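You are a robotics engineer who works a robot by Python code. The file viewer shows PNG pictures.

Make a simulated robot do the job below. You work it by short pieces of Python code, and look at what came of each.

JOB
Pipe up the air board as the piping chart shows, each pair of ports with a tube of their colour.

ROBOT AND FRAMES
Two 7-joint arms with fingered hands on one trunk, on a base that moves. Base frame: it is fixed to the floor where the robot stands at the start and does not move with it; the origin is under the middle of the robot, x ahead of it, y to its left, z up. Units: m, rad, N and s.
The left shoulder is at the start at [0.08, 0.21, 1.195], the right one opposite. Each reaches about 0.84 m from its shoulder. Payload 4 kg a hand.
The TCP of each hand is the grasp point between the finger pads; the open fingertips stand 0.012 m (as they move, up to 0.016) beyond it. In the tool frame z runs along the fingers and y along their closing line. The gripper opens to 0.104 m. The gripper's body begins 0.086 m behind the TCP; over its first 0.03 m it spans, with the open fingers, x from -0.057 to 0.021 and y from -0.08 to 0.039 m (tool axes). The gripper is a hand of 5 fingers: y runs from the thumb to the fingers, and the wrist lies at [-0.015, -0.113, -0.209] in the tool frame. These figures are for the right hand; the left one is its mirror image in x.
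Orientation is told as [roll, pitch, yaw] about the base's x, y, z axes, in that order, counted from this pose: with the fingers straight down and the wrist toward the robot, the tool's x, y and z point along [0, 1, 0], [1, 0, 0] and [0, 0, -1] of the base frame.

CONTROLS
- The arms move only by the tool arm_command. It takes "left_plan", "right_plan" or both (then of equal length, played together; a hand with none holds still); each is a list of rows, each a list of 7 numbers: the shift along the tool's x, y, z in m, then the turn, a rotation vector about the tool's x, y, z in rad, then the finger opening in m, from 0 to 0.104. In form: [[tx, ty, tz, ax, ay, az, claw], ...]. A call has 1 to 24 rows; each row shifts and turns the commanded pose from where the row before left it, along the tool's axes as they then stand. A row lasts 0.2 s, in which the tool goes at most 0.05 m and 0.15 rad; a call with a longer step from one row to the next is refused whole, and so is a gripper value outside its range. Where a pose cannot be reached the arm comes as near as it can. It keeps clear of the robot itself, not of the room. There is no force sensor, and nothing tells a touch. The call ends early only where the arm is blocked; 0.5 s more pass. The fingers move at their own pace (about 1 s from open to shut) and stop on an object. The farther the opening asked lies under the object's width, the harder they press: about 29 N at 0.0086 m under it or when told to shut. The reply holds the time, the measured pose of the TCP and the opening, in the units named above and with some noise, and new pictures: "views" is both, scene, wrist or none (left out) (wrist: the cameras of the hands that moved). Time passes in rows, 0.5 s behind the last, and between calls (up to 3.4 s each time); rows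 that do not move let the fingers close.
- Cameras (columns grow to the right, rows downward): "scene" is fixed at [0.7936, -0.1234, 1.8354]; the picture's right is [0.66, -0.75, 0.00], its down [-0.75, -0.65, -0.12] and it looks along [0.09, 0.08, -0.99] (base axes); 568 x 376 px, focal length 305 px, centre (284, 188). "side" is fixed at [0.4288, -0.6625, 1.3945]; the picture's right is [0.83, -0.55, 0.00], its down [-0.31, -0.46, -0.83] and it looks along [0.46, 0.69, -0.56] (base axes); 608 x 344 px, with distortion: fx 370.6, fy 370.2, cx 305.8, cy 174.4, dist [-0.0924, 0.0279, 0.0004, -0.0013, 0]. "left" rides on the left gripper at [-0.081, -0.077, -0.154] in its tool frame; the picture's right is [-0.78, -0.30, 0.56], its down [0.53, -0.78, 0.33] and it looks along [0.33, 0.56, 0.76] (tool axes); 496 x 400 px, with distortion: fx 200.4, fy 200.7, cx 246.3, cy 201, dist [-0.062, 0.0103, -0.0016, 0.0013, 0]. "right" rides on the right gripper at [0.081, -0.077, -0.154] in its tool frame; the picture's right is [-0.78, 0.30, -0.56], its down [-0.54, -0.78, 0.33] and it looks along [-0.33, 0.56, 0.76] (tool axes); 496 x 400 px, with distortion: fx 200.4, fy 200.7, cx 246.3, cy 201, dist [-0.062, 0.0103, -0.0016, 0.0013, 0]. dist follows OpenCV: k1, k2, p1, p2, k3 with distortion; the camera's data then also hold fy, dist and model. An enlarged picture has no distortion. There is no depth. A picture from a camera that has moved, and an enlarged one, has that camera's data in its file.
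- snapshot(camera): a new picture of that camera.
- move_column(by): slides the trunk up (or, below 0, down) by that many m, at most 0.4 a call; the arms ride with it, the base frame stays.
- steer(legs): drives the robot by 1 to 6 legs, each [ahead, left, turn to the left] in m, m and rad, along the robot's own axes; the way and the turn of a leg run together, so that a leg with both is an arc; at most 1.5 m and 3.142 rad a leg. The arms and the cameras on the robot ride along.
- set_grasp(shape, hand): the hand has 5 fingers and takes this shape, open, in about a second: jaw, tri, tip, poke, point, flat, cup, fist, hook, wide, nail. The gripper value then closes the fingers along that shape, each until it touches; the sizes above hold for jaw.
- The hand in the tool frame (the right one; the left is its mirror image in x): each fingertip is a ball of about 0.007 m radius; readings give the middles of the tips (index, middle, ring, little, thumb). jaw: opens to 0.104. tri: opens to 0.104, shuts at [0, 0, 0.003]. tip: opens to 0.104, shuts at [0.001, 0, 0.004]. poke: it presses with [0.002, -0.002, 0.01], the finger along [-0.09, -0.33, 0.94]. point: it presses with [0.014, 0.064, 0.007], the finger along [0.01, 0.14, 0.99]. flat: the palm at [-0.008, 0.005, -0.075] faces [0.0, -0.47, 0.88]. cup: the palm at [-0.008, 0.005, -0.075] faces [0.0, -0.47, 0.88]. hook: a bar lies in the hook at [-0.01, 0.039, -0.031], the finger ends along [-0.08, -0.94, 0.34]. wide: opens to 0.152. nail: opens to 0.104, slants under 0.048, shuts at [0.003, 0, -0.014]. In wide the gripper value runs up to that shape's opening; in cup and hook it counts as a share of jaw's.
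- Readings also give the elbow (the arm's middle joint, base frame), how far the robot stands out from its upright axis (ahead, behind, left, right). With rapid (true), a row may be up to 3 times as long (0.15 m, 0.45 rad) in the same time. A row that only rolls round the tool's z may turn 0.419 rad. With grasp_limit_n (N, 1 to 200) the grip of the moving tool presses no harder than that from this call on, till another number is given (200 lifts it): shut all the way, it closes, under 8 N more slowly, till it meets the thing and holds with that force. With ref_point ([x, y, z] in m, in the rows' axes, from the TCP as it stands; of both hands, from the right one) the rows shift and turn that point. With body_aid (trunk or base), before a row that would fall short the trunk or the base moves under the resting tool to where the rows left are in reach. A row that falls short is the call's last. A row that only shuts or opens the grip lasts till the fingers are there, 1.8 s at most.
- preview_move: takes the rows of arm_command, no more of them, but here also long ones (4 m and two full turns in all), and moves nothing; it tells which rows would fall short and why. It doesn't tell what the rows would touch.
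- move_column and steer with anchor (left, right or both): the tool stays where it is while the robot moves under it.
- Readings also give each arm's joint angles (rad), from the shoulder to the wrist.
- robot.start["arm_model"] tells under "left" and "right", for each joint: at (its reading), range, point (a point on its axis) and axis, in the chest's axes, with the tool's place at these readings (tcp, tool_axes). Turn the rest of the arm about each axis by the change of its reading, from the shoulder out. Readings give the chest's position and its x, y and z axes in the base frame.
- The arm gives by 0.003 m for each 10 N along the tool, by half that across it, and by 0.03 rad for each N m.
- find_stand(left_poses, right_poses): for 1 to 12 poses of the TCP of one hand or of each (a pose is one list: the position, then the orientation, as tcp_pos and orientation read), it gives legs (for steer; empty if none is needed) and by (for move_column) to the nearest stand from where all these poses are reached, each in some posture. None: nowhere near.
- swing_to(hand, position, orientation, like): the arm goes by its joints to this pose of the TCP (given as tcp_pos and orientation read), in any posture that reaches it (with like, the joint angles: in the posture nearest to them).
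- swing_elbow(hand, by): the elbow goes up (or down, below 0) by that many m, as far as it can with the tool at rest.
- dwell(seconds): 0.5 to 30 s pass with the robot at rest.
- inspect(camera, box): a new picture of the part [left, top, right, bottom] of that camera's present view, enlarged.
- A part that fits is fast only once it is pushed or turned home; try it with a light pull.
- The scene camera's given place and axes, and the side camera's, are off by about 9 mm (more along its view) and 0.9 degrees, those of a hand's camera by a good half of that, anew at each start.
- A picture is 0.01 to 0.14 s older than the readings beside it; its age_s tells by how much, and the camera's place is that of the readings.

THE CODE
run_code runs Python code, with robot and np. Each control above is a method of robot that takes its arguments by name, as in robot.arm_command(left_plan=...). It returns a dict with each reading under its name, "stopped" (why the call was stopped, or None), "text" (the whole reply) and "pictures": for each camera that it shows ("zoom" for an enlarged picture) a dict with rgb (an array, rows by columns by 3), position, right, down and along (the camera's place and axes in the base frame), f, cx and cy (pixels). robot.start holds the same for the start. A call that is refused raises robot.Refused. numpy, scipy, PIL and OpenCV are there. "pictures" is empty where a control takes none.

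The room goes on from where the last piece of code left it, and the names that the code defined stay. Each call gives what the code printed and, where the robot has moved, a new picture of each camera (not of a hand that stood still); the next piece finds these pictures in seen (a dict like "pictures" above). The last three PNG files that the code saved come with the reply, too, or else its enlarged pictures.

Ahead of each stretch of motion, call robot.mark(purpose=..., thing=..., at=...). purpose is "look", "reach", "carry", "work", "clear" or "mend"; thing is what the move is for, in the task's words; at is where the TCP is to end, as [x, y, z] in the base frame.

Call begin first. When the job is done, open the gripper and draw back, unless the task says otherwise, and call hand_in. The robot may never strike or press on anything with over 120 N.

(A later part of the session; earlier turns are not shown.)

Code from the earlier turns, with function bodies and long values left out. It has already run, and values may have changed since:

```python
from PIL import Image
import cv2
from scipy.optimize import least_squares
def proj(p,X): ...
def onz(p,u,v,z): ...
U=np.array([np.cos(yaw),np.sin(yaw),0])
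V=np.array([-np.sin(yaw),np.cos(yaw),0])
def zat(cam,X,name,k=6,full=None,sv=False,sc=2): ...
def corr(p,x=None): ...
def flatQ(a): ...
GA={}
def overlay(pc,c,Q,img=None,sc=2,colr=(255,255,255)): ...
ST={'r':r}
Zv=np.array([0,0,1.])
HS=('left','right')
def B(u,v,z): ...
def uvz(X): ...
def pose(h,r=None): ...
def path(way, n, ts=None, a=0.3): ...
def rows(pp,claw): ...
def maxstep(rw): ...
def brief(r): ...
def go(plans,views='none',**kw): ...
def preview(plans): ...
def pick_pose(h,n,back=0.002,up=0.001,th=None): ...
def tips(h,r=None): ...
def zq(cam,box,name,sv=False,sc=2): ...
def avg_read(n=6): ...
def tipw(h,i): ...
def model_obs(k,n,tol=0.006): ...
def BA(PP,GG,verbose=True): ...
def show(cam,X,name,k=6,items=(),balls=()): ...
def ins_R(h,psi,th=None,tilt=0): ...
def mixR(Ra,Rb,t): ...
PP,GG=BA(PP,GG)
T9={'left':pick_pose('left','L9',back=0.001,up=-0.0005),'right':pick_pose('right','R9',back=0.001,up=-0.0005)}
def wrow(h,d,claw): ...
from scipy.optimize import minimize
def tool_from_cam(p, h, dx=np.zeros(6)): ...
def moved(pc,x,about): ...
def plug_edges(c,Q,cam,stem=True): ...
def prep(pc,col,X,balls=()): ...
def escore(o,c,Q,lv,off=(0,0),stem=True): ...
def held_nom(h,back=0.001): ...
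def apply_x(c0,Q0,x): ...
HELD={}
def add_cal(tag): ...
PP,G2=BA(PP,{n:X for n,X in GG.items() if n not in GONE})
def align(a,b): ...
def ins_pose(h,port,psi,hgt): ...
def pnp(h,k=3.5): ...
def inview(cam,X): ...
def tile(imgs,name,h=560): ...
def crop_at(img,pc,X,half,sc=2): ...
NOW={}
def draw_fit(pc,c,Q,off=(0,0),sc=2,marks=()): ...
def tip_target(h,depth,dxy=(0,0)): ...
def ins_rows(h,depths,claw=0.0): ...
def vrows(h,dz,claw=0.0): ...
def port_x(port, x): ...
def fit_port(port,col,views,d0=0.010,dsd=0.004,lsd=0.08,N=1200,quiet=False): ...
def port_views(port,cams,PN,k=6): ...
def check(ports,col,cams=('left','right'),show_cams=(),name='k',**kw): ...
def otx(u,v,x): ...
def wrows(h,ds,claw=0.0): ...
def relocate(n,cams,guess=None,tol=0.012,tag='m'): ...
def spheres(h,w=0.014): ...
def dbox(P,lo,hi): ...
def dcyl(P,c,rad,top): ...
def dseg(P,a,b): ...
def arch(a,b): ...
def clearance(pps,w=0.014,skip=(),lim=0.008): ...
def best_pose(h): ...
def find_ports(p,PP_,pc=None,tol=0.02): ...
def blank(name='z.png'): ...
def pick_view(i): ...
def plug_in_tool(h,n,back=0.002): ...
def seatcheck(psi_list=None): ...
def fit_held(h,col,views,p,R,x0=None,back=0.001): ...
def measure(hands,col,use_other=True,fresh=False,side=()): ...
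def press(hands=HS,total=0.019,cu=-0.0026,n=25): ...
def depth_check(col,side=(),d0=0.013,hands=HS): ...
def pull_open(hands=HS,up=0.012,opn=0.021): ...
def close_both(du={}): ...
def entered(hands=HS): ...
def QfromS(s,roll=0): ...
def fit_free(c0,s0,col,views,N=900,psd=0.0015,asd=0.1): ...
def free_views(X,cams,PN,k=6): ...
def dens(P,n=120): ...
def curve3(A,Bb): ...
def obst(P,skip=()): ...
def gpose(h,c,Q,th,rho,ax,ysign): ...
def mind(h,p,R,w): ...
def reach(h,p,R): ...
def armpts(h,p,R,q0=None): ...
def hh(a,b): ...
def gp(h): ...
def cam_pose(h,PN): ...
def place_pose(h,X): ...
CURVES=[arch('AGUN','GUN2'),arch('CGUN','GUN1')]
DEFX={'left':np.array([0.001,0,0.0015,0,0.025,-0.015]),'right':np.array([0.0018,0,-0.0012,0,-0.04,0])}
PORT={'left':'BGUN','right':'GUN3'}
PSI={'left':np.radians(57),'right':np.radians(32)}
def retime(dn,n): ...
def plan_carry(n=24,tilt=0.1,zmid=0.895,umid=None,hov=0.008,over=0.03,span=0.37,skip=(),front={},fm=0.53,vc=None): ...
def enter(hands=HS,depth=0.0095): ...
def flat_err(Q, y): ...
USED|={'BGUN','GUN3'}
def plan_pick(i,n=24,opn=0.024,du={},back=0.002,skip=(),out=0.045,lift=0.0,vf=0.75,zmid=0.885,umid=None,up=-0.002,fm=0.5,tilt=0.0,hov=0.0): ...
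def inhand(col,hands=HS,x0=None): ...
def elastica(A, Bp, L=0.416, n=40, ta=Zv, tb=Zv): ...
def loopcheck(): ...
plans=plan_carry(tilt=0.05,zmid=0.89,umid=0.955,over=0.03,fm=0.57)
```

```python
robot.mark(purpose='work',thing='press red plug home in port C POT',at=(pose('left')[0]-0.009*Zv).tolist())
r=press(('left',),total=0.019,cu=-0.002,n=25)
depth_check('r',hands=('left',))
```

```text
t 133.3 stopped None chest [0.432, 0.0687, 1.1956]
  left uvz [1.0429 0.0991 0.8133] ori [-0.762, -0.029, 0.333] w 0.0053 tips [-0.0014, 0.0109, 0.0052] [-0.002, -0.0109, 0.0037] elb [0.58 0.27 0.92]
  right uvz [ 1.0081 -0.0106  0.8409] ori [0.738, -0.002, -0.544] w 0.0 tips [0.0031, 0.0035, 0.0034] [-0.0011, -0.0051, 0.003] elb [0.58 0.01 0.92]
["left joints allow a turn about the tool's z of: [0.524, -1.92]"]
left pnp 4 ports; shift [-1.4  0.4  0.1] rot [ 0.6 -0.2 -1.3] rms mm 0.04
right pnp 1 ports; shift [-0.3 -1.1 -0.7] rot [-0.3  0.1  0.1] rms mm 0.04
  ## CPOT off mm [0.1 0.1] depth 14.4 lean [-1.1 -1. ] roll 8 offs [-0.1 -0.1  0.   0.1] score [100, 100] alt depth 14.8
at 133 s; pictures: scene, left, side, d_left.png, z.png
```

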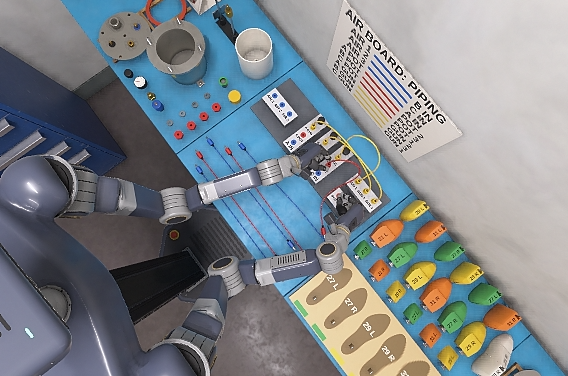

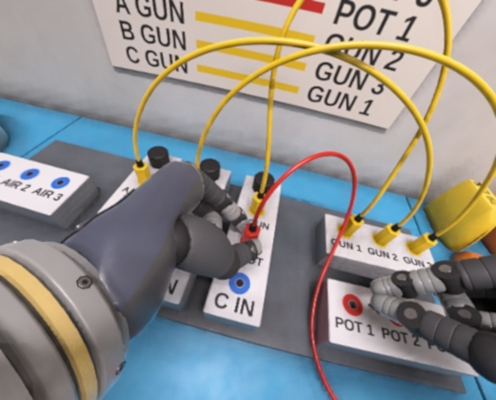

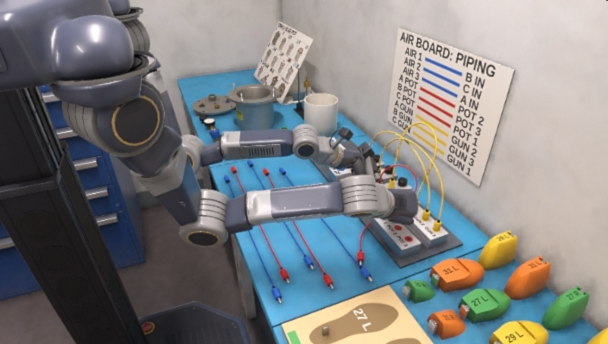

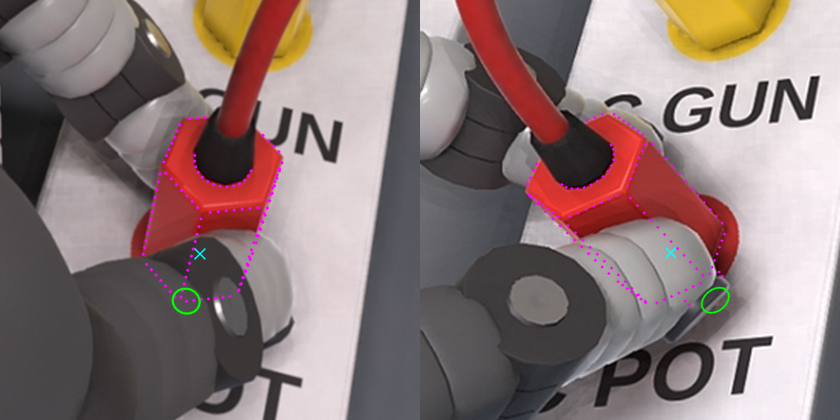

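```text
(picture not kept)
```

```python
robot.mark(purpose='work',thing='light pull on red plug in port C POT, then let go',at=(pose('left')[0]+0.004*Zv).tolist())
r=pull_open(('left',))
depth_check('r',hands=('left',))
X=B(0.885,-0.075,0.767);ims=[]
for cam in('side','scene','right'):
    f=inview(cam,X)
    if f is None: continue
    p=zat(cam,X,'tmp',k=4.5,full=f);ims.append(np.asarray(p['rgb']).astype(np.uint8))
tile(ims,'a.png',420);blank()
```

```text
t 135.6 stopped None chest [0.4316, 0.0673, 1.195]
  left uvz [1.0431 0.0994 0.8185] ori [-0.745, -0.023, 0.33] w 0.0224 tips [-0.0003, 0.0177, 0.004] [0.0005, -0.0192, 0.0029] elb [0.58 0.27 0.92]
  right uvz [ 1.0082 -0.011   0.8408] ori [0.738, -0.002, -0.544] w 0.0 tips [0.0031, 0.0035, 0.0034] [-0.0011, -0.0051, 0.003] elb [0.58 0.01 0.92]
["left joints allow a turn about the tool's z of: [0.524, -1.92]"]
left pnp 3 ports; shift [-0.3  0.2 -0. ] rot [ 0.5 -0.1 -1.4] rms mm 0.03
right pnp 1 ports; shift [-0.4 -1.  -0.7] rot [-0.3  0.1  0.1] rms mm 0.04
  ## CPOT off mm [ 0.7 -0.1] depth 14.2 lean [0.9 0.2] roll 11 offs [ 0.1 -0.2  0.1  0.1] score [122, 121] alt depth 13.9
at 136 s; pictures: scene, left, side, d_left.png, a.png, z.png
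```

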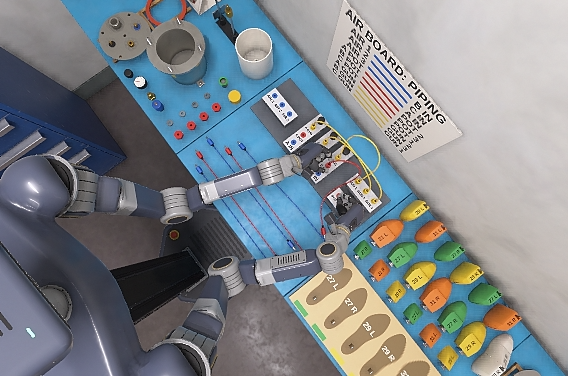

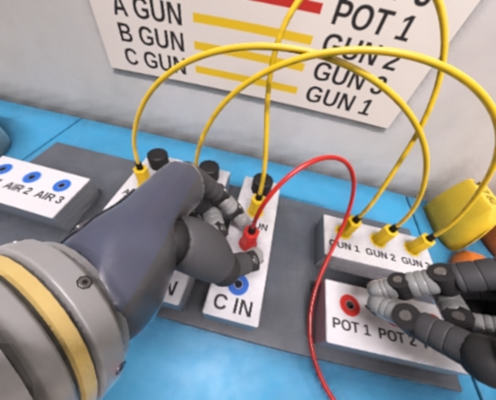

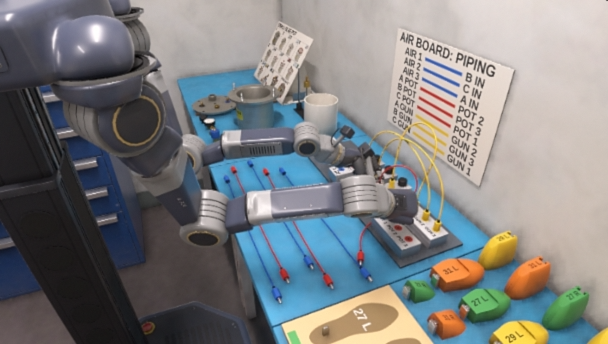

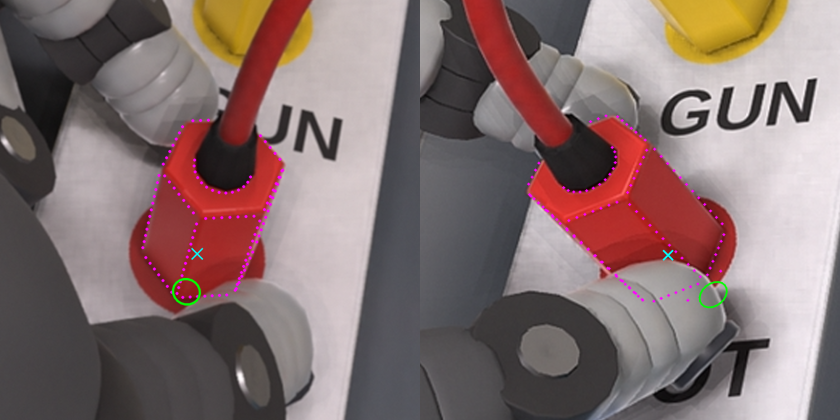

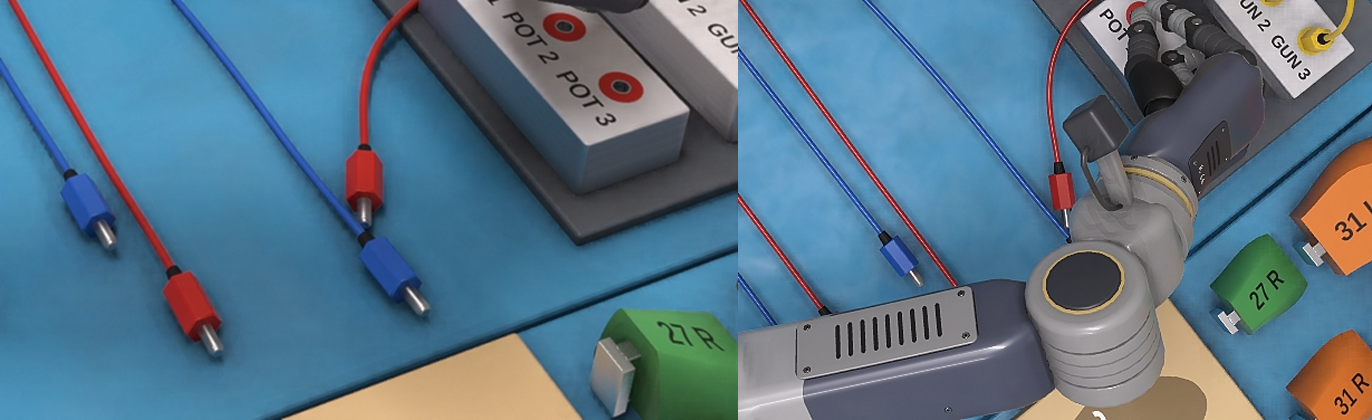

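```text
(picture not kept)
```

```python
USED|={'CPOT'}
print(np.degrees(GA['R8']),uvz(flatQ(GA['R8'])[:,0]))
pc=corr(zat('scene',X,'tmp',k=4.5));H_,W_=pc['rgb'].shape[:2];sx=H_/420
X0=onz(pc,(1063-738)*sx,190*sx,0.767);print(uvz(X0))
GA0=GA['R8'];best=[]
for da in(-0.6,):
    GA['R8']=GA0+da;o=relocate('R8',['scene','side'],guess=X0)
Xn,an,D=o;GG['R8']=Xn;GA['R8']=an;print(uvz(Xn),uvz(flatQ(an)[:,0]))
o7=relocate('R7',['side'])
vs=[d[0] for d in D];c8,Q8=fit_free(Xn,flatQ(an)[:,0],'r',vs,psd=0.0007,asd=0.04)
tile([crop_at(draw_fit(v,c8,Q8,sc=3),v,c8,0.05,3) for v in vs],'a.png',520);blank('b.png');blank()
```

```text
-97.92309734200697 [ 0.0547 -0.9985  0.    ]
[ 0.8975 -0.0695  0.767 ]
R8 ['scene', 'side'] moved [ -1.7 -28.5   0. ] turn 1.7 inl 0.82
[ 0.8969 -0.0699  0.7676] [-0.493 -0.87   0.   ]
R7 ['side'] moved [-1.3 -1.2  0. ] turn 1.6 inl 0.85
centre [ 0.8969 -0.07    0.7666] stem dir [-0.4926 -0.8701  0.0182] tip [ 0.8841 -0.0926  0.7671] roll -2 score [134, 134] offs [-0.2  0.1  0.2 -0.1]
at 136 s; pictures: a.png, b.png, z.png
```

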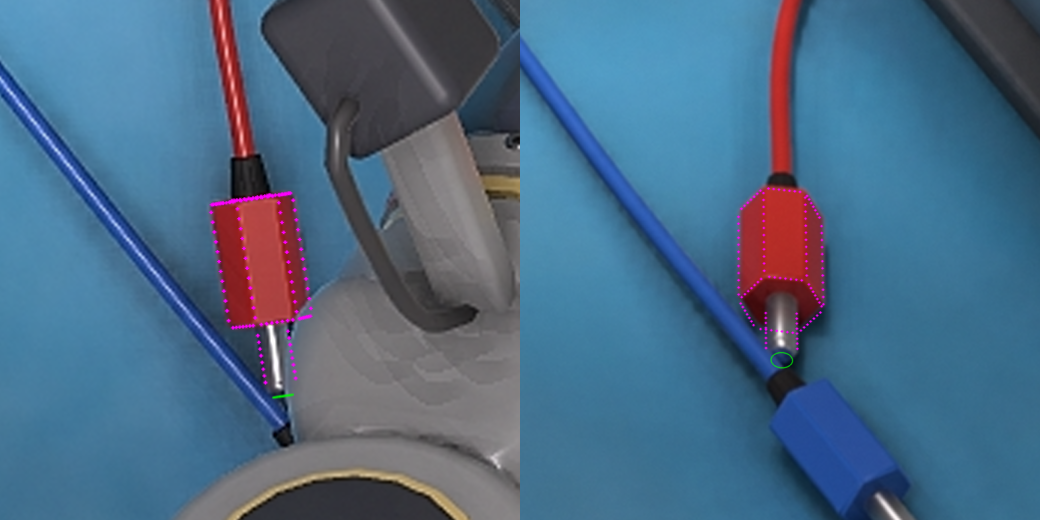

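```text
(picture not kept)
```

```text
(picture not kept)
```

```python
GG['R7'],GA['R7']=o7[0],o7[1];GG['R8']=B(0.8969,-0.070,0.767)
def tubeline(col,X,vlist,ulo,uhi,z=0.7635,cams=('scene','side'),k=5):
    out={}
    for cam in cams:
        f=inview(cam,X)
        if f is None: continue
        pc=corr(zat(cam,X,'tmp',k=k,full=f));im=np.asarray(pc['rgb']).astype(np.float32);res=[]
        for v in vlist:
            us=np.arange(ulo,uhi,0.0002);P=np.array([B(u,v,z) for u in us]);q=np.atleast_2d(proj(pc,P)).astype(np.float32)
            s=cv2.remap(im,q[:,0][None]-0.5,q[:,1][None]-0.5,cv2.INTER_LINEAR)[0]
            m=((s[:,2]>1.45*s[:,1])&(s[:,2]>1.5*s[:,0])) if col=='b' else ((s[:,0]>1.4*s[:,1])&(s[:,0]>1.3*s[:,2]))
            res.append((round(float(us[m].min()),4),round(float(us[m].max()),4)) if m.any() else None)
        out[cam]=res;print(cam,res)
    return out
tubeline('b',B(0.88,-0.06,0.765),[-0.03,-0.045,-0.06,-0.075],0.865,0.892)
print('side cam',uvz(corr(zat('side',X,'tmp'))['position']),'scene',uvz(corr(zat('scene',X,'tmp'))['position']))
p,R=pick_pose('right','R8',back=0.004,up=-0.0015);print(uvz(p),reach('right',p,R),mind('right',p,R,0.02))
for t in([0,0.0165,0.0043],[0,-0.017,0.003]): print(uvz(p+R@np.array(t)))
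blank()
```

```text
scene [(0.8772, 0.8814), (0.8774, 0.8816), (0.8776, 0.8818), (0.878, 0.8824)]
side [(0.8768, 0.8814), (0.8772, 0.8818), (0.8778, 0.8828), (0.879, 0.8844)]
side cam [ 0.5497 -0.5722  1.3889] scene [0.8027 0.0296 1.822 ]
[ 0.9004 -0.0644  0.7677] (0.0001, 0.4) ((0.016, 'blkPOT', 'imcp'), (0.1281, 'tube0', 'mmcp'))
[ 0.9131 -0.0754  0.7649]
[ 0.8845 -0.058   0.7658]
at 136 s; pictures: z.png
```

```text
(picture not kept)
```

```python
def cmask(pc,col):
    im=np.asarray(pc['rgb']).astype(np.float32)+1
    if col=='r': return (im[...,0]>1.6*im[...,1])&(im[...,0]>1.35*im[...,2])&(im[...,0]>70)
    if col=='b': return (im[...,2]>1.5*im[...,1])&(im[...,2]>1.7*im[...,0])
    return (im[...,0]>1.8*im[...,2])&(im[...,1]>1.5*im[...,2])&(im[...,0]>110)
def fit_tube(col,A,ta,Bp,tb,cams,init,L=0.416):
    from scipy.ndimage import distance_transform_edt,map_coordinates
    from scipy.interpolate import BSpline
    D=[]
    for cam in cams:
        f=robot.snapshot(camera=cam)['pictures'][cam];f['cam']=cam;pc=corr(f);D.append((pc,distance_transform_edt(~cmask(f,col))))
    m=len(init)+4;kn=np.r_[[0]*3,np.linspace(0,1,m-2),[1]*3];t=np.linspace(0,1,50)
    def curve(x): return BSpline(kn,np.vstack([A,A+ta*L/(m-3)/3,x.reshape(-1,3),Bp+tb*L/(m-3)/3,Bp]),3)(t)
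    def res(x):
        C=curve(x);W=np.array([B(*q) for q in C]);o=[]
        for pc,dt in D:
            q=np.atleast_2d(proj(pc,W));ok=(q[:,0]>0)&(q[:,0]<dt.shape[1])&(q[:,1]>0)&(q[:,1]<dt.shape[0])
            o.append(np.where(ok,map_coordinates(dt,[q[:,1]-0.5,q[:,0]-0.5],order=1,mode='nearest'),0)/3)
        ds=np.linalg.norm(np.diff(C,axis=0),axis=1)
        return np.concatenate(o+[(ds-L/49)/0.003,np.diff(C,2,axis=0).ravel()/0.003])
    s=least_squares(res,np.array(init,float).ravel(),loss='soft_l1',x_scale=0.01,diff_step=1e-3);C=curve(s.x);ims=[]
    for pc,dt in D:
        im=np.asarray(pc['rgb']).astype(np.uint8).copy()
        for q in proj(pc,np.array([B(*q) for q in C])): cv2.circle(im,(int(q[0]),int(q[1])),1,(0,255,0),-1)
        ims.append(im)
    tile(ims,'a.png',400);return C
s8=uvz(flatQ(GA['R8'])[:,0])
CT=fit_tube('r',uvz(PP['CPOT'])+[0,0,0.032],np.array([0,0,1.]),uvz(GG['R8'])-0.02*s8,-s8,['left','right','scene'],[(1.04,0.07,0.95),(1.0,0.02,0.94),(0.97,0.02,0.83),(0.94,0.0,0.77)])
print(CT[::4].round(3));blank('b.png');blank()
```

```text
[[ 1.044  0.096  0.832]
 [ 1.056  0.085  0.865]
 [ 1.072  0.065  0.893]
 [ 1.061  0.054  0.912]
 [ 1.028  0.054  0.914]
 [ 1.003  0.052  0.894]
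 [ 1.007  0.039  0.85 ]
 [ 1.018  0.025  0.805]
 [ 1.012  0.02   0.782]
 [ 0.986  0.021  0.779]
 [ 0.956  0.012  0.78 ]
 [ 0.931 -0.013  0.773]
 [ 0.911 -0.045  0.767]]
at 136 s; pictures: a.png, b.png, z.png
```

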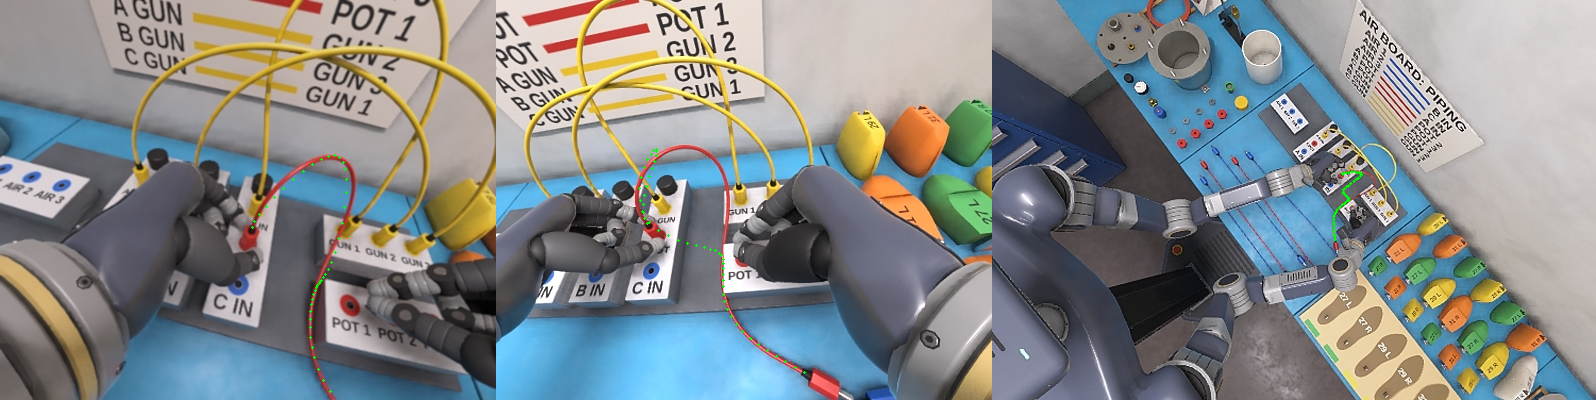

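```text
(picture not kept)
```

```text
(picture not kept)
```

```python
h='right';s=flatQ(GA['R8'])[:,0];p,R=pick_pose(h,'R8',back=0.004,up=-0.0015);p=p+0.001*R[:,1]
p0,R0=best_pose(h);T9[h]=(p,R)
wayR=[(p0,R0),(p0-0.03*U+0.012*Zv-0.008*V,mixR(R0,R,0.08)),(B(0.915,-0.045,0.835),mixR(R0,R,0.6)),(p-0.02*s+0.014*Zv,R),(p-0.009*s+0.003*Zv,R),(p-0.001*s+0.0015*Zv,R),(p,R)]
pl0,Rl0=best_pose('left');pL,RL_=pick_pose('left','L5');a=pl0-0.045*Rl0[:,2];pw=B(0.89,0.335,0.875);Rw=mixR(Rl0,RL_,0.5)
pps={'right':path(wayR,120,ts=[0,0.13,0.42,0.76,0.87,0.95,1],a=0.12),'left':path([(pl0,Rl0),(a,Rl0),(pw,Rw),(pw,Rw)],120,ts=[0,0.15,0.7,1],a=0.12)}
pps=retime(pps,24);CURVES.append(CT);clearance(pps,0.02,skip=('CPOT',),lim=0.012);CURVES.pop()
plans={'right':rows(pps['right'],np.r_[[0.012,0.018],[0.022]*14,[0.018]*8]),'left':rows(pps['left'],0.022)}
print([maxstep(x) for x in plans.values()]);preview(plans)
for q,Rq in pps['right'][-8:]: print(uvz(q+Rq@np.array([0,-0.016,0.003])))
blank()
```

```text
Traceback (most recent call last):
  File "code42", line 57, in best_pose
    x,about,full=pnp(h);p,R=tool_from_cam(full,h);Rx=Rot.from_rotvec(x[3:]).as_matrix();p=about+Rx@(p-about)+x[:3]
                 ~~~^^^
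  File "code29", line 10, in pnp
    pc=corr(zat(h,PP[n],'tmp',k=k,full=full));f=find_ports(pc,{m:PP[m] for m in todo},pc,0.005)
                                                ~~~~~~~~~~^^^^^^^^^^^^^^^^^^^^^^^^^^^^^^^^^^^^^
  File "code43", line 5, in find_ports
    cn,hi=cv2.findContours(cmask(p['rgb'],c),cv2.RETR_CCOMP,cv2.CHAIN_APPROX_NONE);HO[c]=[]
                           ~~~~~^^^^^^^^^^^^
  File "code106", line 2, in cmask
    im=np.asarray(pc['rgb']).astype(np.float32)+1
                  ~~^^^^^^^
IndexError: only integers, slices (`:`), ellipsis (`...`), numpy.newaxis (`None`) and integer or boolean arrays are valid indices
at 136 s; pictures: 1681_zoom.png
```

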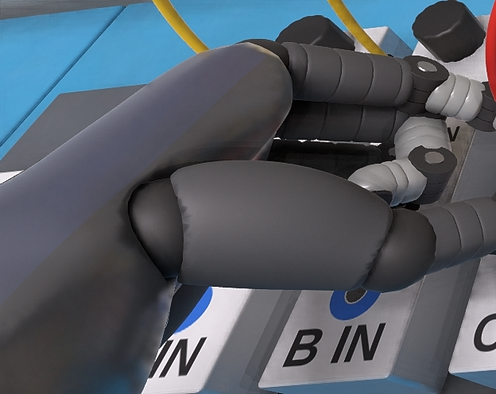

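```python
import linecache,re
hits=[]
for k,v in linecache.cache.items():
    if k.startswith('code') and len(v)>2:
        src=''.join(v[2])
        for m in re.finditer(r'^def cmask.*?(?=^\S)',src,flags=re.S|re.M): hits.append((k,m.group(0)))
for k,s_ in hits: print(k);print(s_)
```

```text
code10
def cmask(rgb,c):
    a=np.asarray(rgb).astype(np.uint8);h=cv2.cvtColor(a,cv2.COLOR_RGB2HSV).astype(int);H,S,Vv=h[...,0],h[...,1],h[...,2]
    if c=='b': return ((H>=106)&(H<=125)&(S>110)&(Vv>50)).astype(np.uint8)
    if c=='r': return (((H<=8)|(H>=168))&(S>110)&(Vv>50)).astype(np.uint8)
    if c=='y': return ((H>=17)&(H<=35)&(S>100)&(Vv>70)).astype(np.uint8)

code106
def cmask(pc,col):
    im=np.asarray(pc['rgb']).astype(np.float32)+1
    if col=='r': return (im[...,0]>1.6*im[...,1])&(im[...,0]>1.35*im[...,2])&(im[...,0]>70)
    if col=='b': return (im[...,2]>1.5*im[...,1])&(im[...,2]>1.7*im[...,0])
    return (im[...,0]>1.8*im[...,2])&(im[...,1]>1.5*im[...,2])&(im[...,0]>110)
at 136 s; pictures: none, as the robot has not moved
```

```python
def cmask(rgb,c):
    if isinstance(rgb,dict): return cmask(rgb['rgb'],c)>0
    a=np.asarray(rgb).astype(np.uint8);h=cv2.cvtColor(a,cv2.COLOR_RGB2HSV).astype(int);H,S,Vv=h[...,0],h[...,1],h[...,2]
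    if c=='b': return ((H>=106)&(H<=125)&(S>110)&(Vv>50)).astype(np.uint8)
    if c=='r': return (((H<=8)|(H>=168))&(S>110)&(Vv>50)).astype(np.uint8)
    if c=='y': return ((H>=17)&(H<=35)&(S>100)&(Vv>70)).astype(np.uint8)
# other names that I may have defined twice
from collections import defaultdict
dd=defaultdict(list)
for k,v in linecache.cache.items():
    if k.startswith('code') and len(v)>2:
        for m in re.finditer(r'^def (\w+)',''.join(v[2]),flags=re.M): dd[m.group(1)].append(int(k[4:]))
print({k:v for k,v in dd.items() if len(v)>1 and max(v)>85});print(sorted(dd))
h='right';s=flatQ(GA['R8'])[:,0];p,R=pick_pose(h,'R8',back=0.004,up=-0.0015);p=p+0.001*R[:,1]
p0,R0=best_pose(h);T9[h]=(p,R)
wayR=[(p0,R0),(p0-0.03*U+0.012*Zv-0.008*V,mixR(R0,R,0.08)),(B(0.915,-0.045,0.835),mixR(R0,R,0.6)),(p-0.02*s+0.014*Zv,R),(p-0.009*s+0.003*Zv,R),(p-0.001*s+0.0015*Zv,R),(p,R)]
pl0,Rl0=best_pose('left');pL,RL_=pick_pose('left','L5');a=pl0-0.045*Rl0[:,2];pw=B(0.89,0.335,0.875);Rw=mixR(Rl0,RL_,0.5)
pps={'right':path(wayR,120,ts=[0,0.13,0.42,0.76,0.87,0.95,1],a=0.12),'left':path([(pl0,Rl0),(a,Rl0),(pw,Rw),(pw,Rw)],120,ts=[0,0.15,0.7,1],a=0.12)}
pps=retime(pps,24);CURVES.append(CT);clearance(pps,0.02,skip=('CPOT',),lim=0.012);CURVES.pop()
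plans={'right':rows(pps['right'],np.r_[[0.012,0.018],[0.022]*14,[0.018]*8]),'left':rows(pps['left'],0.022)}
print([maxstep(x) for x in plans.values()]);preview(plans)
for q,Rq in pps['right'][-8:]: print(uvz(q+Rq@np.array([0,-0.016,0.003])))
blank()
```

```text
{'cmask': [10, 106, 109], 'plan_pick': [42, 43, 94]}
['B', 'BA', 'QfromS', 'Rtool', 'add_cal', 'add_obs', 'align', 'apply_x', 'arch', 'armpts', 'avg_read', 'best_pose', 'blank', 'blobs', 'brief', 'cam_pose', 'check', 'clearance', 'close_both', 'cmask', 'contour_for', 'corr', 'crop_at', 'curve3', 'cylpts', 'dbox', 'dcyl', 'dens', 'depth_check', 'draw_ball', 'draw_fit', 'dseg', 'ease', 'elastica', 'enter', 'entered', 'escore', 'find_plugs', 'find_ports', 'fit_flat', 'fit_free', 'fit_held', 'fit_port', 'fit_tube', 'fk', 'flatQ', 'flat_err', 'free_views', 'go', 'gp', 'gpose', 'grab_set', 'grasp_R', 'held_nom', 'hexpts', 'hh', 'ik', 'inhand', 'ins_R', 'ins_pose', 'ins_rows', 'inview', 'loopcheck', 'maxstep', 'measure', 'mind', 'mixR', 'model_obs', 'moved', 'obst', 'on_tool_x', 'onz', 'ori', 'otx', 'overlay', 'path', 'pick_pose', 'pick_view', 'place_pose', 'plan_carry', 'plan_pick', 'plug_edges', 'plug_in_tool', 'pnp', 'port_views', 'port_x', 'pose', 'prep', 'press', 'preview', 'proj', 'pull_open', 'ray', 'reach', 'relocate', 'retime', 'rows', 'save', 'sdist', 'seatcheck', 'show', 'spheres', 'tile', 'tip_target', 'tips', 'tipw', 'tool_from_cam', 'tri', 'tubeline', 'uvz', 'vrows', 'wrow', 'wrows', 'zat', 'zoom', 'zq']
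right pnp 1 ports; shift [-0.4 -1.  -0.7] rot [-0.3  0.1  0.1] rms mm 0.04
left pnp 3 ports; shift [-0.3  0.2 -0. ] rot [ 0.5 -0.1 -1.4] rms mm 0.03
 clear right {'tube2': (0.0064, 'tt', 20), 'blkPOT': (0.0116, 'imcp', 19), 'table': (0.0045, 'idip', 24)}
 clear left {'blkB': (0.0118, 'lpip', 0), 'blkC': (0.0062, 'tt', 0), 'tube2': (0.0088, 'tt', 2)}
 hand-hand 0.045 14
[(np.float64(0.013849718533078452), np.float64(0.14299999999994764)), (np.float64(0.028668988875741756), np.float64(0.10454621693107329))]
every row is in reach
left fingertips at the last pose, as now bent (base frame): [[0.956, 0.159, 0.871], [0.928, 0.164, 0.921], [0.923, 0.179, 0.929], [0.92, 0.189, 0.936], [0.919, 0.157, 0.867]]
right fingertips at the last pose, as now bent (base frame): [[0.873, -0.242, 0.763], [0.895, -0.208, 0.812], [0.89, -0.21, 0.829], [0.887, -0.212, 0.841], [0.865, -0.237, 0.767]]
[ 0.8967 -0.0411  0.7845]
[ 0.8958 -0.0419  0.7786]
[ 0.8938 -0.0455  0.773 ]
[ 0.8911 -0.0503  0.7691]
[ 0.8886 -0.0549  0.768 ]
[ 0.8867 -0.0582  0.7672]
[ 0.8863 -0.0589  0.7663]
[ 0.8862 -0.059   0.7658]
at 136 s; pictures: scene, side, z.png
```

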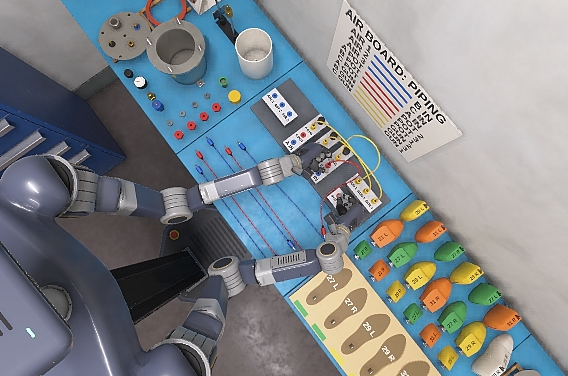

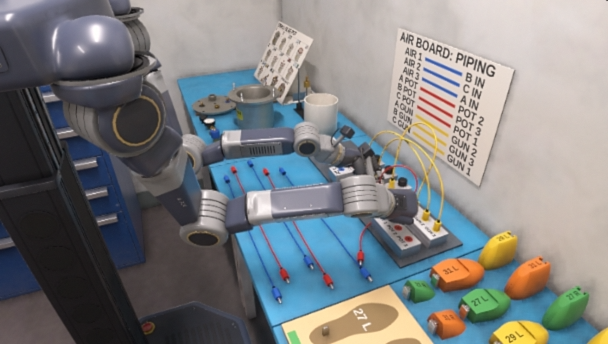

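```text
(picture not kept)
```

```python
robot.mark(purpose='mend',thing='dropped red plug on the bench',at=T9['right'][0].tolist())
k=19;r=go({h:plans[h][:k] for h in HS},grasp_limit_n=8)
h='right';p0_=zat(h,GG['R8'],'tmp',k=6);pc_,Rc_=tool_from_cam(p0_,h)
d=plug_in_tool('right','R8');pk,Rk=pps['right'][k];exp=uvz(GG['R8']-(pk+Rk@np.array([0,-0.0005,0.0035])));print('expected',(exp*1e3).round(1),'err',((d-exp)*1e3).round(1),'along y',round(float((d-exp)@uvz(Rk[:,1]))*1e3,1))
Image.fromarray(overlay(corr(zat(h,GG['R8'],'tmp',k=4)),GG['R8'],flatQ(GA['R8']))).save('a.png');blank('b.png');blank()
```

```text
t 140.5 stopped None chest [0.4329, 0.07, 1.194]
  left uvz [0.8899 0.3364 0.8729] ori [0.056, -0.125, 0.055] w 0.0227 tips [-0.0003, 0.0177, 0.004] [0.0005, -0.0192, 0.0029] elb [0.51 0.34 0.89]
  right uvz [ 0.9091 -0.0532  0.7753] ori [-0.871, 0.003, -0.702] w 0.0173 tips [0.0009, 0.0149, 0.0047] [0.0001, -0.0167, 0.003] elb [0.59 0.04 0.93]
["left joints allow a turn about the tool's z of: [4.189, -3.142]", "right joints allow a turn about the tool's z of: [0.698, -2.269]"]
right R8 plug - pinch mm (u,v,z) [-10.  -15.   -4.9] cam-based tcp [ 0.9089 -0.0529  0.7757] img shift [0.3 1.6]
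expected [-10.2 -16.6  -5.7] err [0.2 1.6 0.8] along y -0.6
at 140 s; pictures: scene, right, left, side, a.png, b.png, z.png
```

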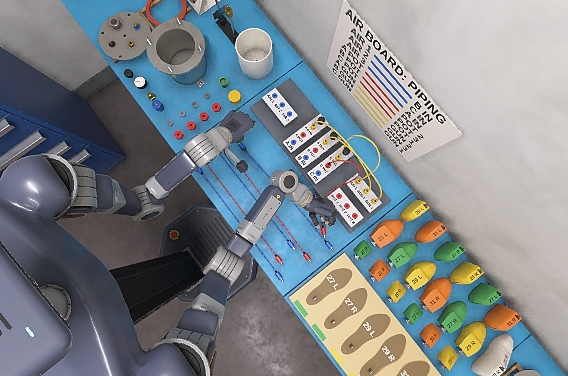

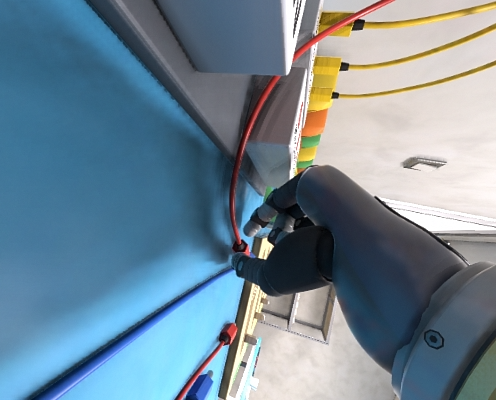

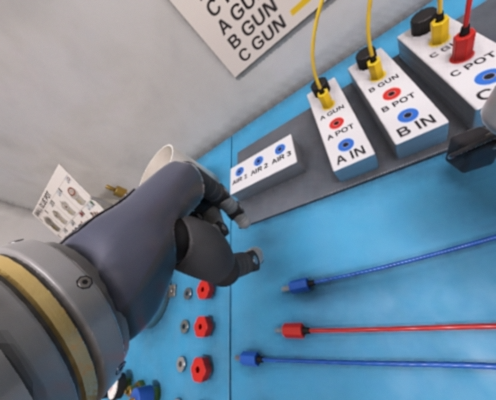

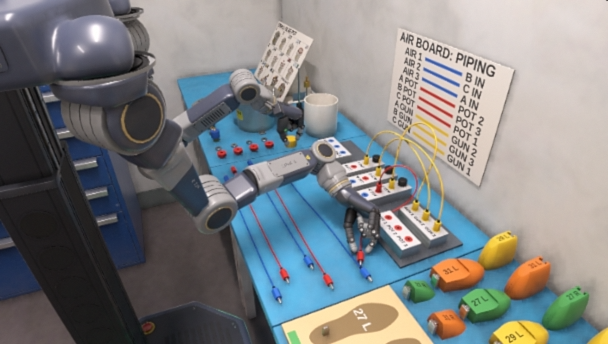

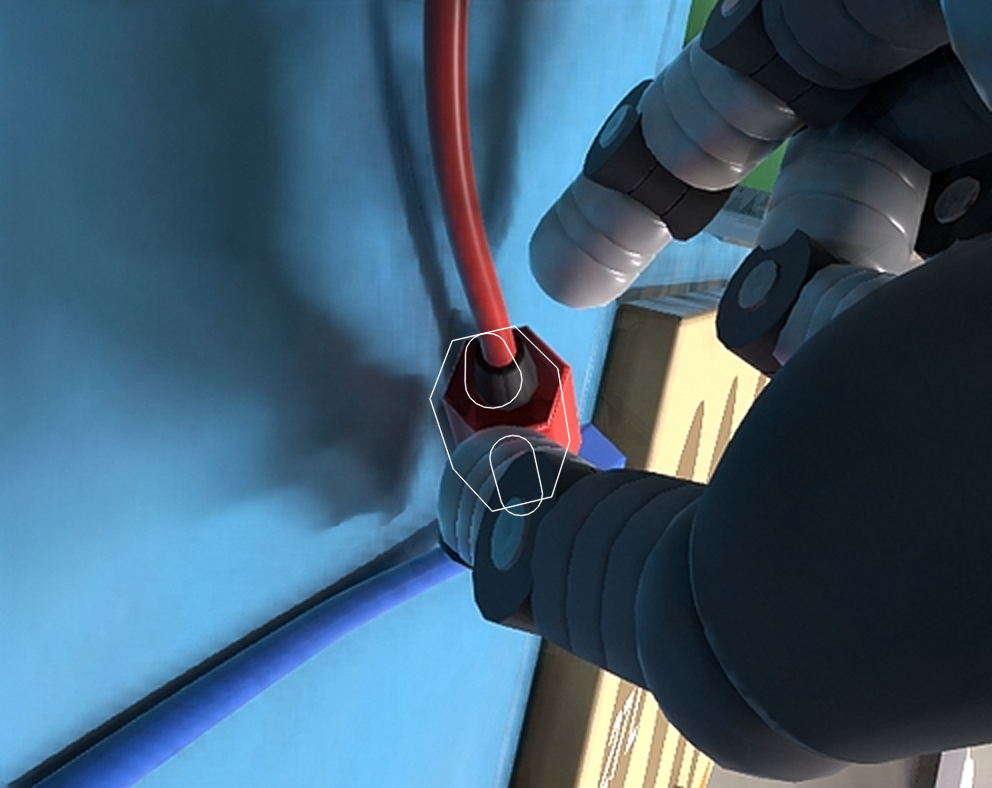

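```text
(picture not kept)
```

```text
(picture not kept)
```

```python
pl=[list(x) for x in plans['right'][k:]];pl[0][1]-=0.0003
r=go({'right':pl},grasp_limit_n=8)
d=plug_in_tool('right','R8');print([(uvz(t-GG['R8'])*1e3).round(1).tolist() for t in tips('right')])
ims=[np.asarray(zat(cam,GG['R8']-0.005*U,'tmp',k=k_)['rgb']).astype(np.uint8) for cam,k_ in(('side',9),('right',6))]
tile(ims,'a.png',520);blank('b.png');blank()
```

```text
t 142.0 stopped None chest [0.4324, 0.0705, 1.1941]
  left uvz [0.89   0.3365 0.8733] ori [0.056, -0.125, 0.055] w 0.0227 tips [-0.0003, 0.0177, 0.004] [0.0005, -0.0192, 0.0029] elb [0.51 0.34 0.9 ]
  right uvz [ 0.9007 -0.066   0.7706] ori [-0.872, 0.001, -0.7] w 0.0181 tips [-0.0005, 0.0151, 0.0036] [0.0001, -0.0167, 0.0016] elb [0.58 0.03 0.93]
["right joints allow a turn about the tool's z of: [0.698, -2.269]"]
right R8 plug - pinch mm (u,v,z) [-2.  -3.3 -0.5] cam-based tcp [ 0.9005 -0.0646  0.7698] img shift [-0.1  0. ]
[[15.5, -6.0, 1.7], [-11.4, 11.1, 2.5]]
at 142 s; pictures: scene, right, side, a.png, b.png, z.png
```

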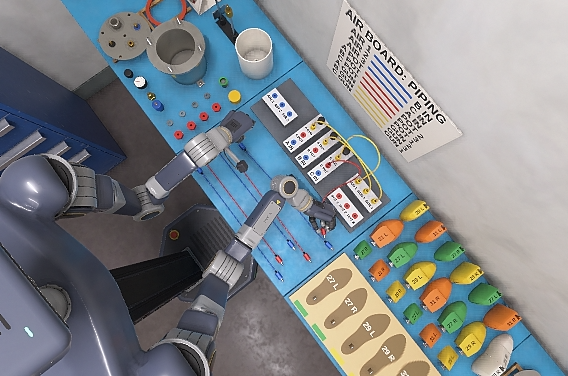

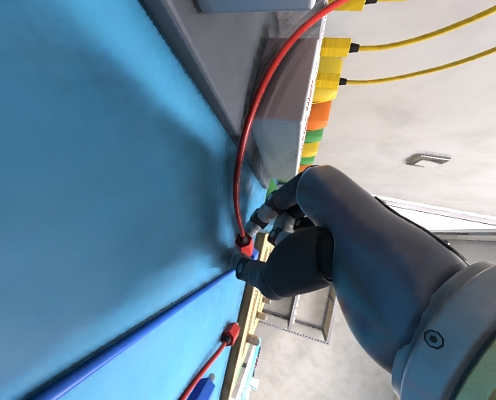

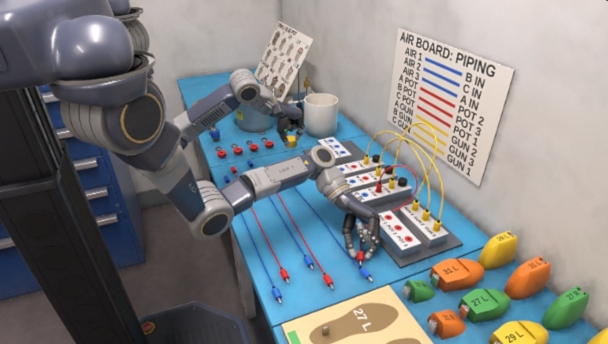

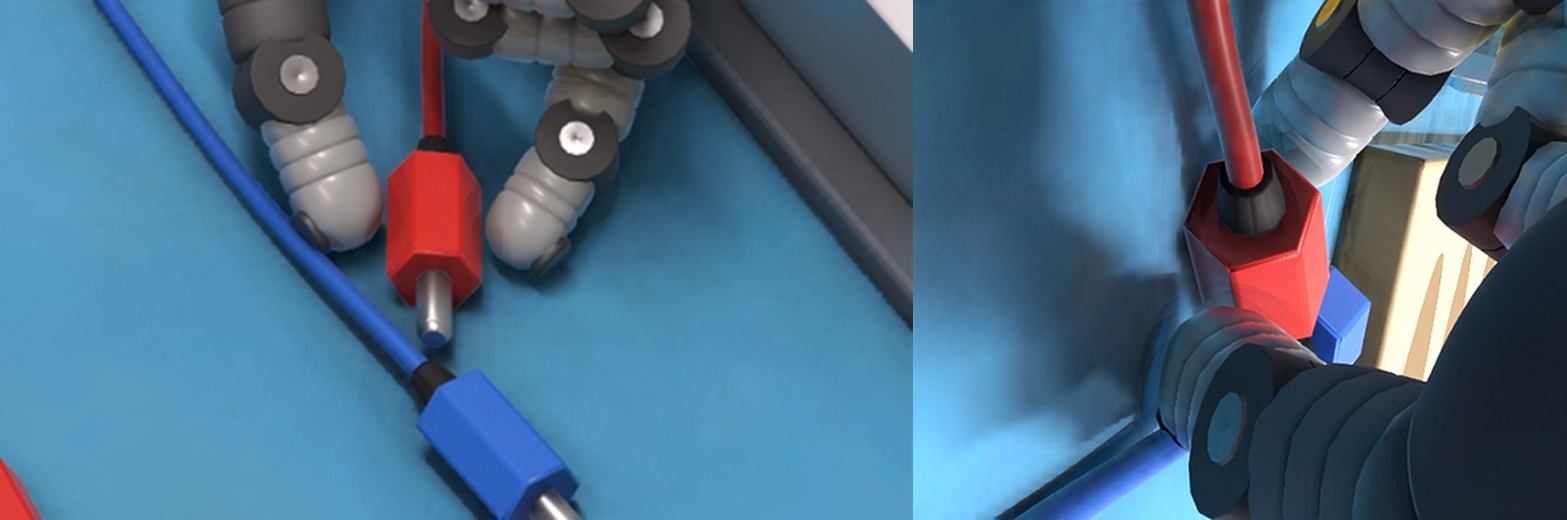

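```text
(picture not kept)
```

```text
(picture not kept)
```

```python
r=go({'right':wrows('right',[(0,0,-0.0005),(0,0,0)],0.0)},grasp_limit_n=8);T9['right']=(T9['right'][0]-0.0005*Zv,T9['right'][1])
def pads(h):
    t=np.array(ST['r'][h+'_fingertips'])[[0,4]];ch,Qh=HELD[h][:2];c0,Q0=held_nom(h);sg=1 if h=='left' else -1
    print(h,'gap',round(np.linalg.norm(t[0]-t[1]),4),'plug beyond index/thumb (mm)',(sg*(ch-t)@Q0[:,2]*1e3).round(1),'axial',((ch-t)@Q0[:,0]*1e3).round(1))
inhand('r',('right',));pads('right')
```

```text
t 142.9 stopped None chest [0.4324, 0.0701, 1.1941]
  left uvz [0.8901 0.3361 0.8734] ori [0.056, -0.125, 0.055] w 0.0227 tips [-0.0003, 0.0177, 0.004] [0.0005, -0.0192, 0.0029] elb [0.51 0.34 0.9 ]
  right uvz [ 0.9012 -0.066   0.7707] ori [-0.872, -0.005, -0.7] w 0.0103 tips [0.0005, 0.0131, 0.0043] [0.0003, -0.0146, 0.0034] elb [0.58 0.03 0.93]
["right joints allow a turn about the tool's z of: [0.698, -2.269]"]
right shift mm [ 1.6 -0.  -0.2] roll,pitch,yaw deg [-1.4  0.1 -0.2] offs [] score [42.7, 42.7, 42.7]
right gap 0.0277 plug beyond index/thumb (mm) [-0.6  0.2] axial [2.5 3. ]
at 143 s; pictures: scene, right, side, a.png, b.png, z.png
```

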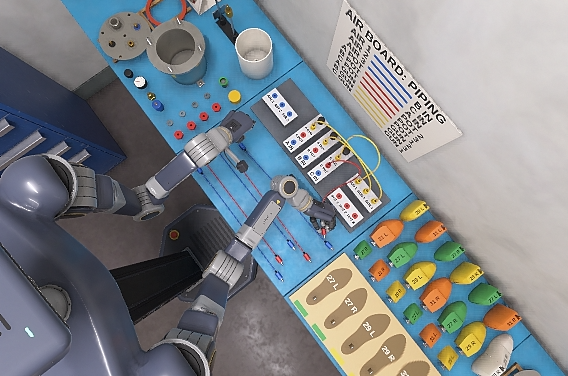

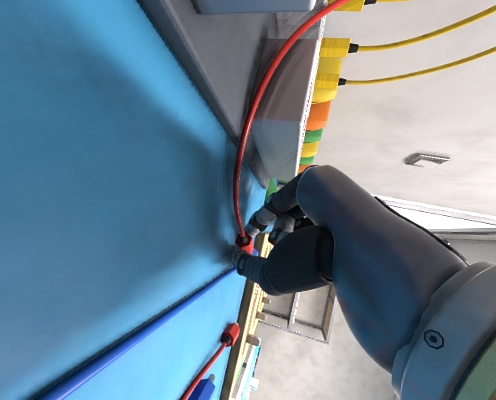

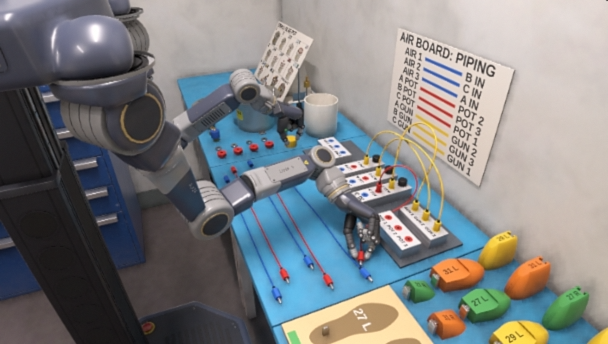

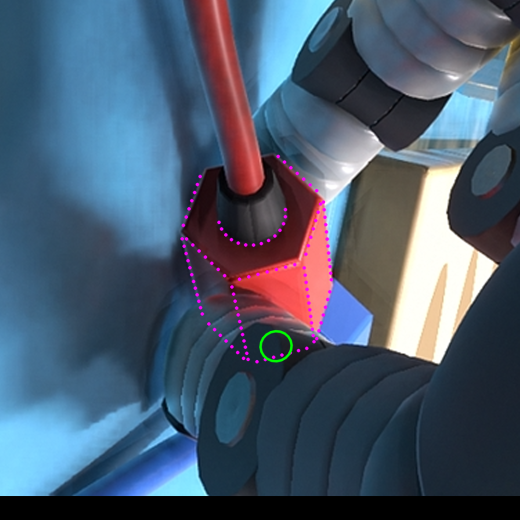

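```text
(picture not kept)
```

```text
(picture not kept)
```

```python
h='right';DEFX[h]=np.array([0.0018,0,-0.0008,0,-0.04,0]);c_,Q_=apply_x(*held_nom(h),DEFX[h]);HELD[h]=(c_,Q_,DEFX[h])
p0,R0=T9[h];p,R=ins_pose(h,'POT1',PSI[h],0.008)
pre=[(p0,R0),(p0+0.0015*Zv,R0),(p0+0.003*Zv,R0)]
pp=path([pre[-1],(p0+0.035*Zv-0.004*V,mixR(R0,R,0.08)),(B(0.925,-0.10,0.865),mixR(R0,R,0.62)),(p+0.025*Zv-0.004*U-0.004*V,R),(p,R)],120,ts=[0,0.16,0.52,0.87,1],a=0.15)
pp=pre[:-1]+retime({h:pp},22)[h];pl=rows(pp,0.0);print(maxstep(pl));clearance({h:pp,'left':[pose('left')]*len(pp)},0.014,skip=('CPOT',));preview({h:pl})
robot.mark(purpose='carry',thing='red plug to port POT 1',at=p.tolist())
r=go({h:pl},grasp_limit_n=8)
measure(('right',),'r',fresh=True);pads('right')
```

```text
(np.float64(0.023019628289676422), np.float64(0.14299999999991547))
 clear right {'table': (0.004, 'idip', 0)}
 clear left {}
 hand-hand 0.067 6
every row is in reach
right fingertips at the last pose, as now bent (base frame): [[0.999, -0.209, 0.836], [0.963, -0.238, 0.87], [0.951, -0.251, 0.865], [0.944, -0.261, 0.863], [0.975, -0.197, 0.838]]
t 148.2 stopped None chest [0.4327, 0.0696, 1.1937]
  left uvz [0.89   0.3357 0.8726] ori [0.056, -0.125, 0.055] w 0.0227 tips [-0.0003, 0.0177, 0.004] [0.0005, -0.0192, 0.0029] elb [0.51 0.34 0.9 ]
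  right uvz [ 1.0073 -0.014   0.8406] ori [0.737, 0.003, -0.537] w 0.0087 tips [0.0009, 0.0124, 0.0053] [0.0015, -0.0155, 0.0037] elb [0.59 0.02 0.92]
["right joints allow a turn about the tool's z of: [2.618, -2.094]"]
left pnp 7 ports; shift [ 0.9 -0.3  0.2] rot [ 0.1 -0.5 -1.1] rms mm 0.04
right pnp 6 ports; shift [-0.2 -0.3  0.1] rot [ 0.2 -0.1  0.1] rms mm 0.04
right shift mm [ 2.2 -1.1 -1.9] roll,pitch,yaw deg [ 8.2 -3.  -1.1] offs [] score [50.2, 50.2, 50.1]
  == right POT1 tip-port mm (u,v,z) [-3.   0.4  8.2] lean deg [-1.4 -0.3]
right gap 0.028 plug beyond index/thumb (mm) [0.2 0.8] axial [2.6 4.2]
at 148 s; pictures: scene, right, side, m_right.png, z.png
```

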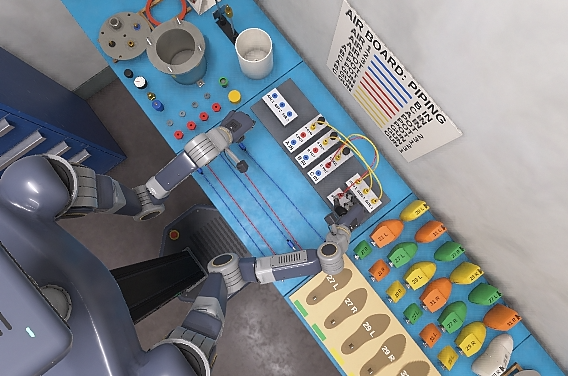

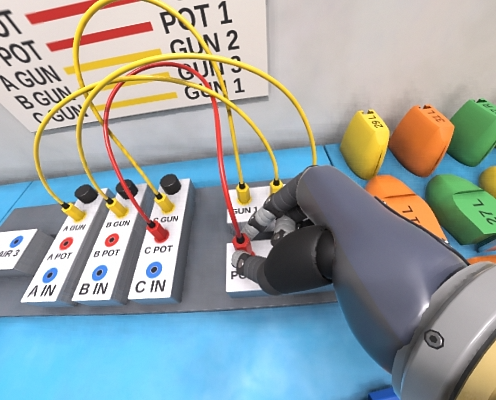

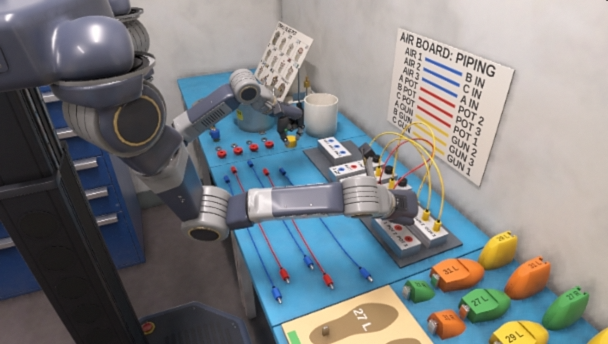

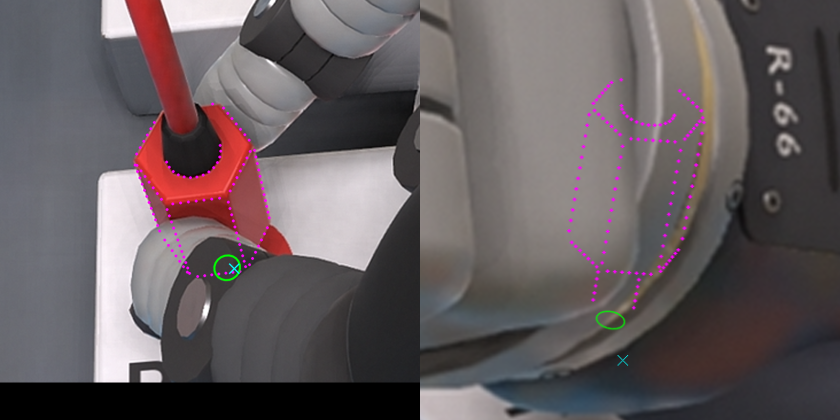

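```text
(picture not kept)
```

```python
robot.mark(purpose='work',thing='red plug into port POT 1',at=tip_target('right',0.007)[0].tolist())
r=enter(('right',),0.007)
measure(('right',),'r');pads('right');entered(('right',))
v=corr(zat('scene',PP['POT1']+0.02*Zv,'tmp',k=8));N=NOW['right'];cw,Qw=N['p']+N['R']@HELD['right'][0],N['R']@HELD['right'][1]
tile([crop_at(draw_fit(v,cw,Qw,marks=[PP['POT1']],sc=3),v,cw,0.04,3)],'a.png',420);blank()
```

```text
t 149.8 stopped None chest [0.4324, 0.0697, 1.1935]
  left uvz [0.89   0.3357 0.8726] ori [0.056, -0.125, 0.055] w 0.0227 tips [-0.0003, 0.0177, 0.004] [0.0005, -0.0192, 0.0029] elb [0.51 0.34 0.9 ]
  right uvz [ 1.0084 -0.0148  0.8254] ori [0.748, -0.021, -0.538] w 0.0099 tips [0.0007, 0.0112, 0.0036] [0.0001, -0.0143, 0.0027] elb [0.59 0.02 0.92]
["right joints allow a turn about the tool's z of: [2.618, -1.92]"]
left pnp 7 ports; shift [ 0.9 -0.3  0.2] rot [ 0.1 -0.4 -1.1] rms mm 0.04
right pnp 6 ports; shift [-1.   0.4  0.4] rot [ 1.1 -0.4 -0.8] rms mm 0.06
right shift mm [ 1.6 -0.3 -3. ] roll,pitch,yaw deg [ 9.8 -1.6 -0.8] offs [] score [48.4, 48.4, 48.4]
  == right POT1 tip-port mm (u,v,z) [ 2.3  0.3 -5.3] lean deg [0.6 1. ]
right gap 0.0255 plug beyond index/thumb (mm) [2.5 3.5] axial [3.1 3.4]
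entered False
at 150 s; pictures: scene, right, side, m_right.png, a.png, z.png
```

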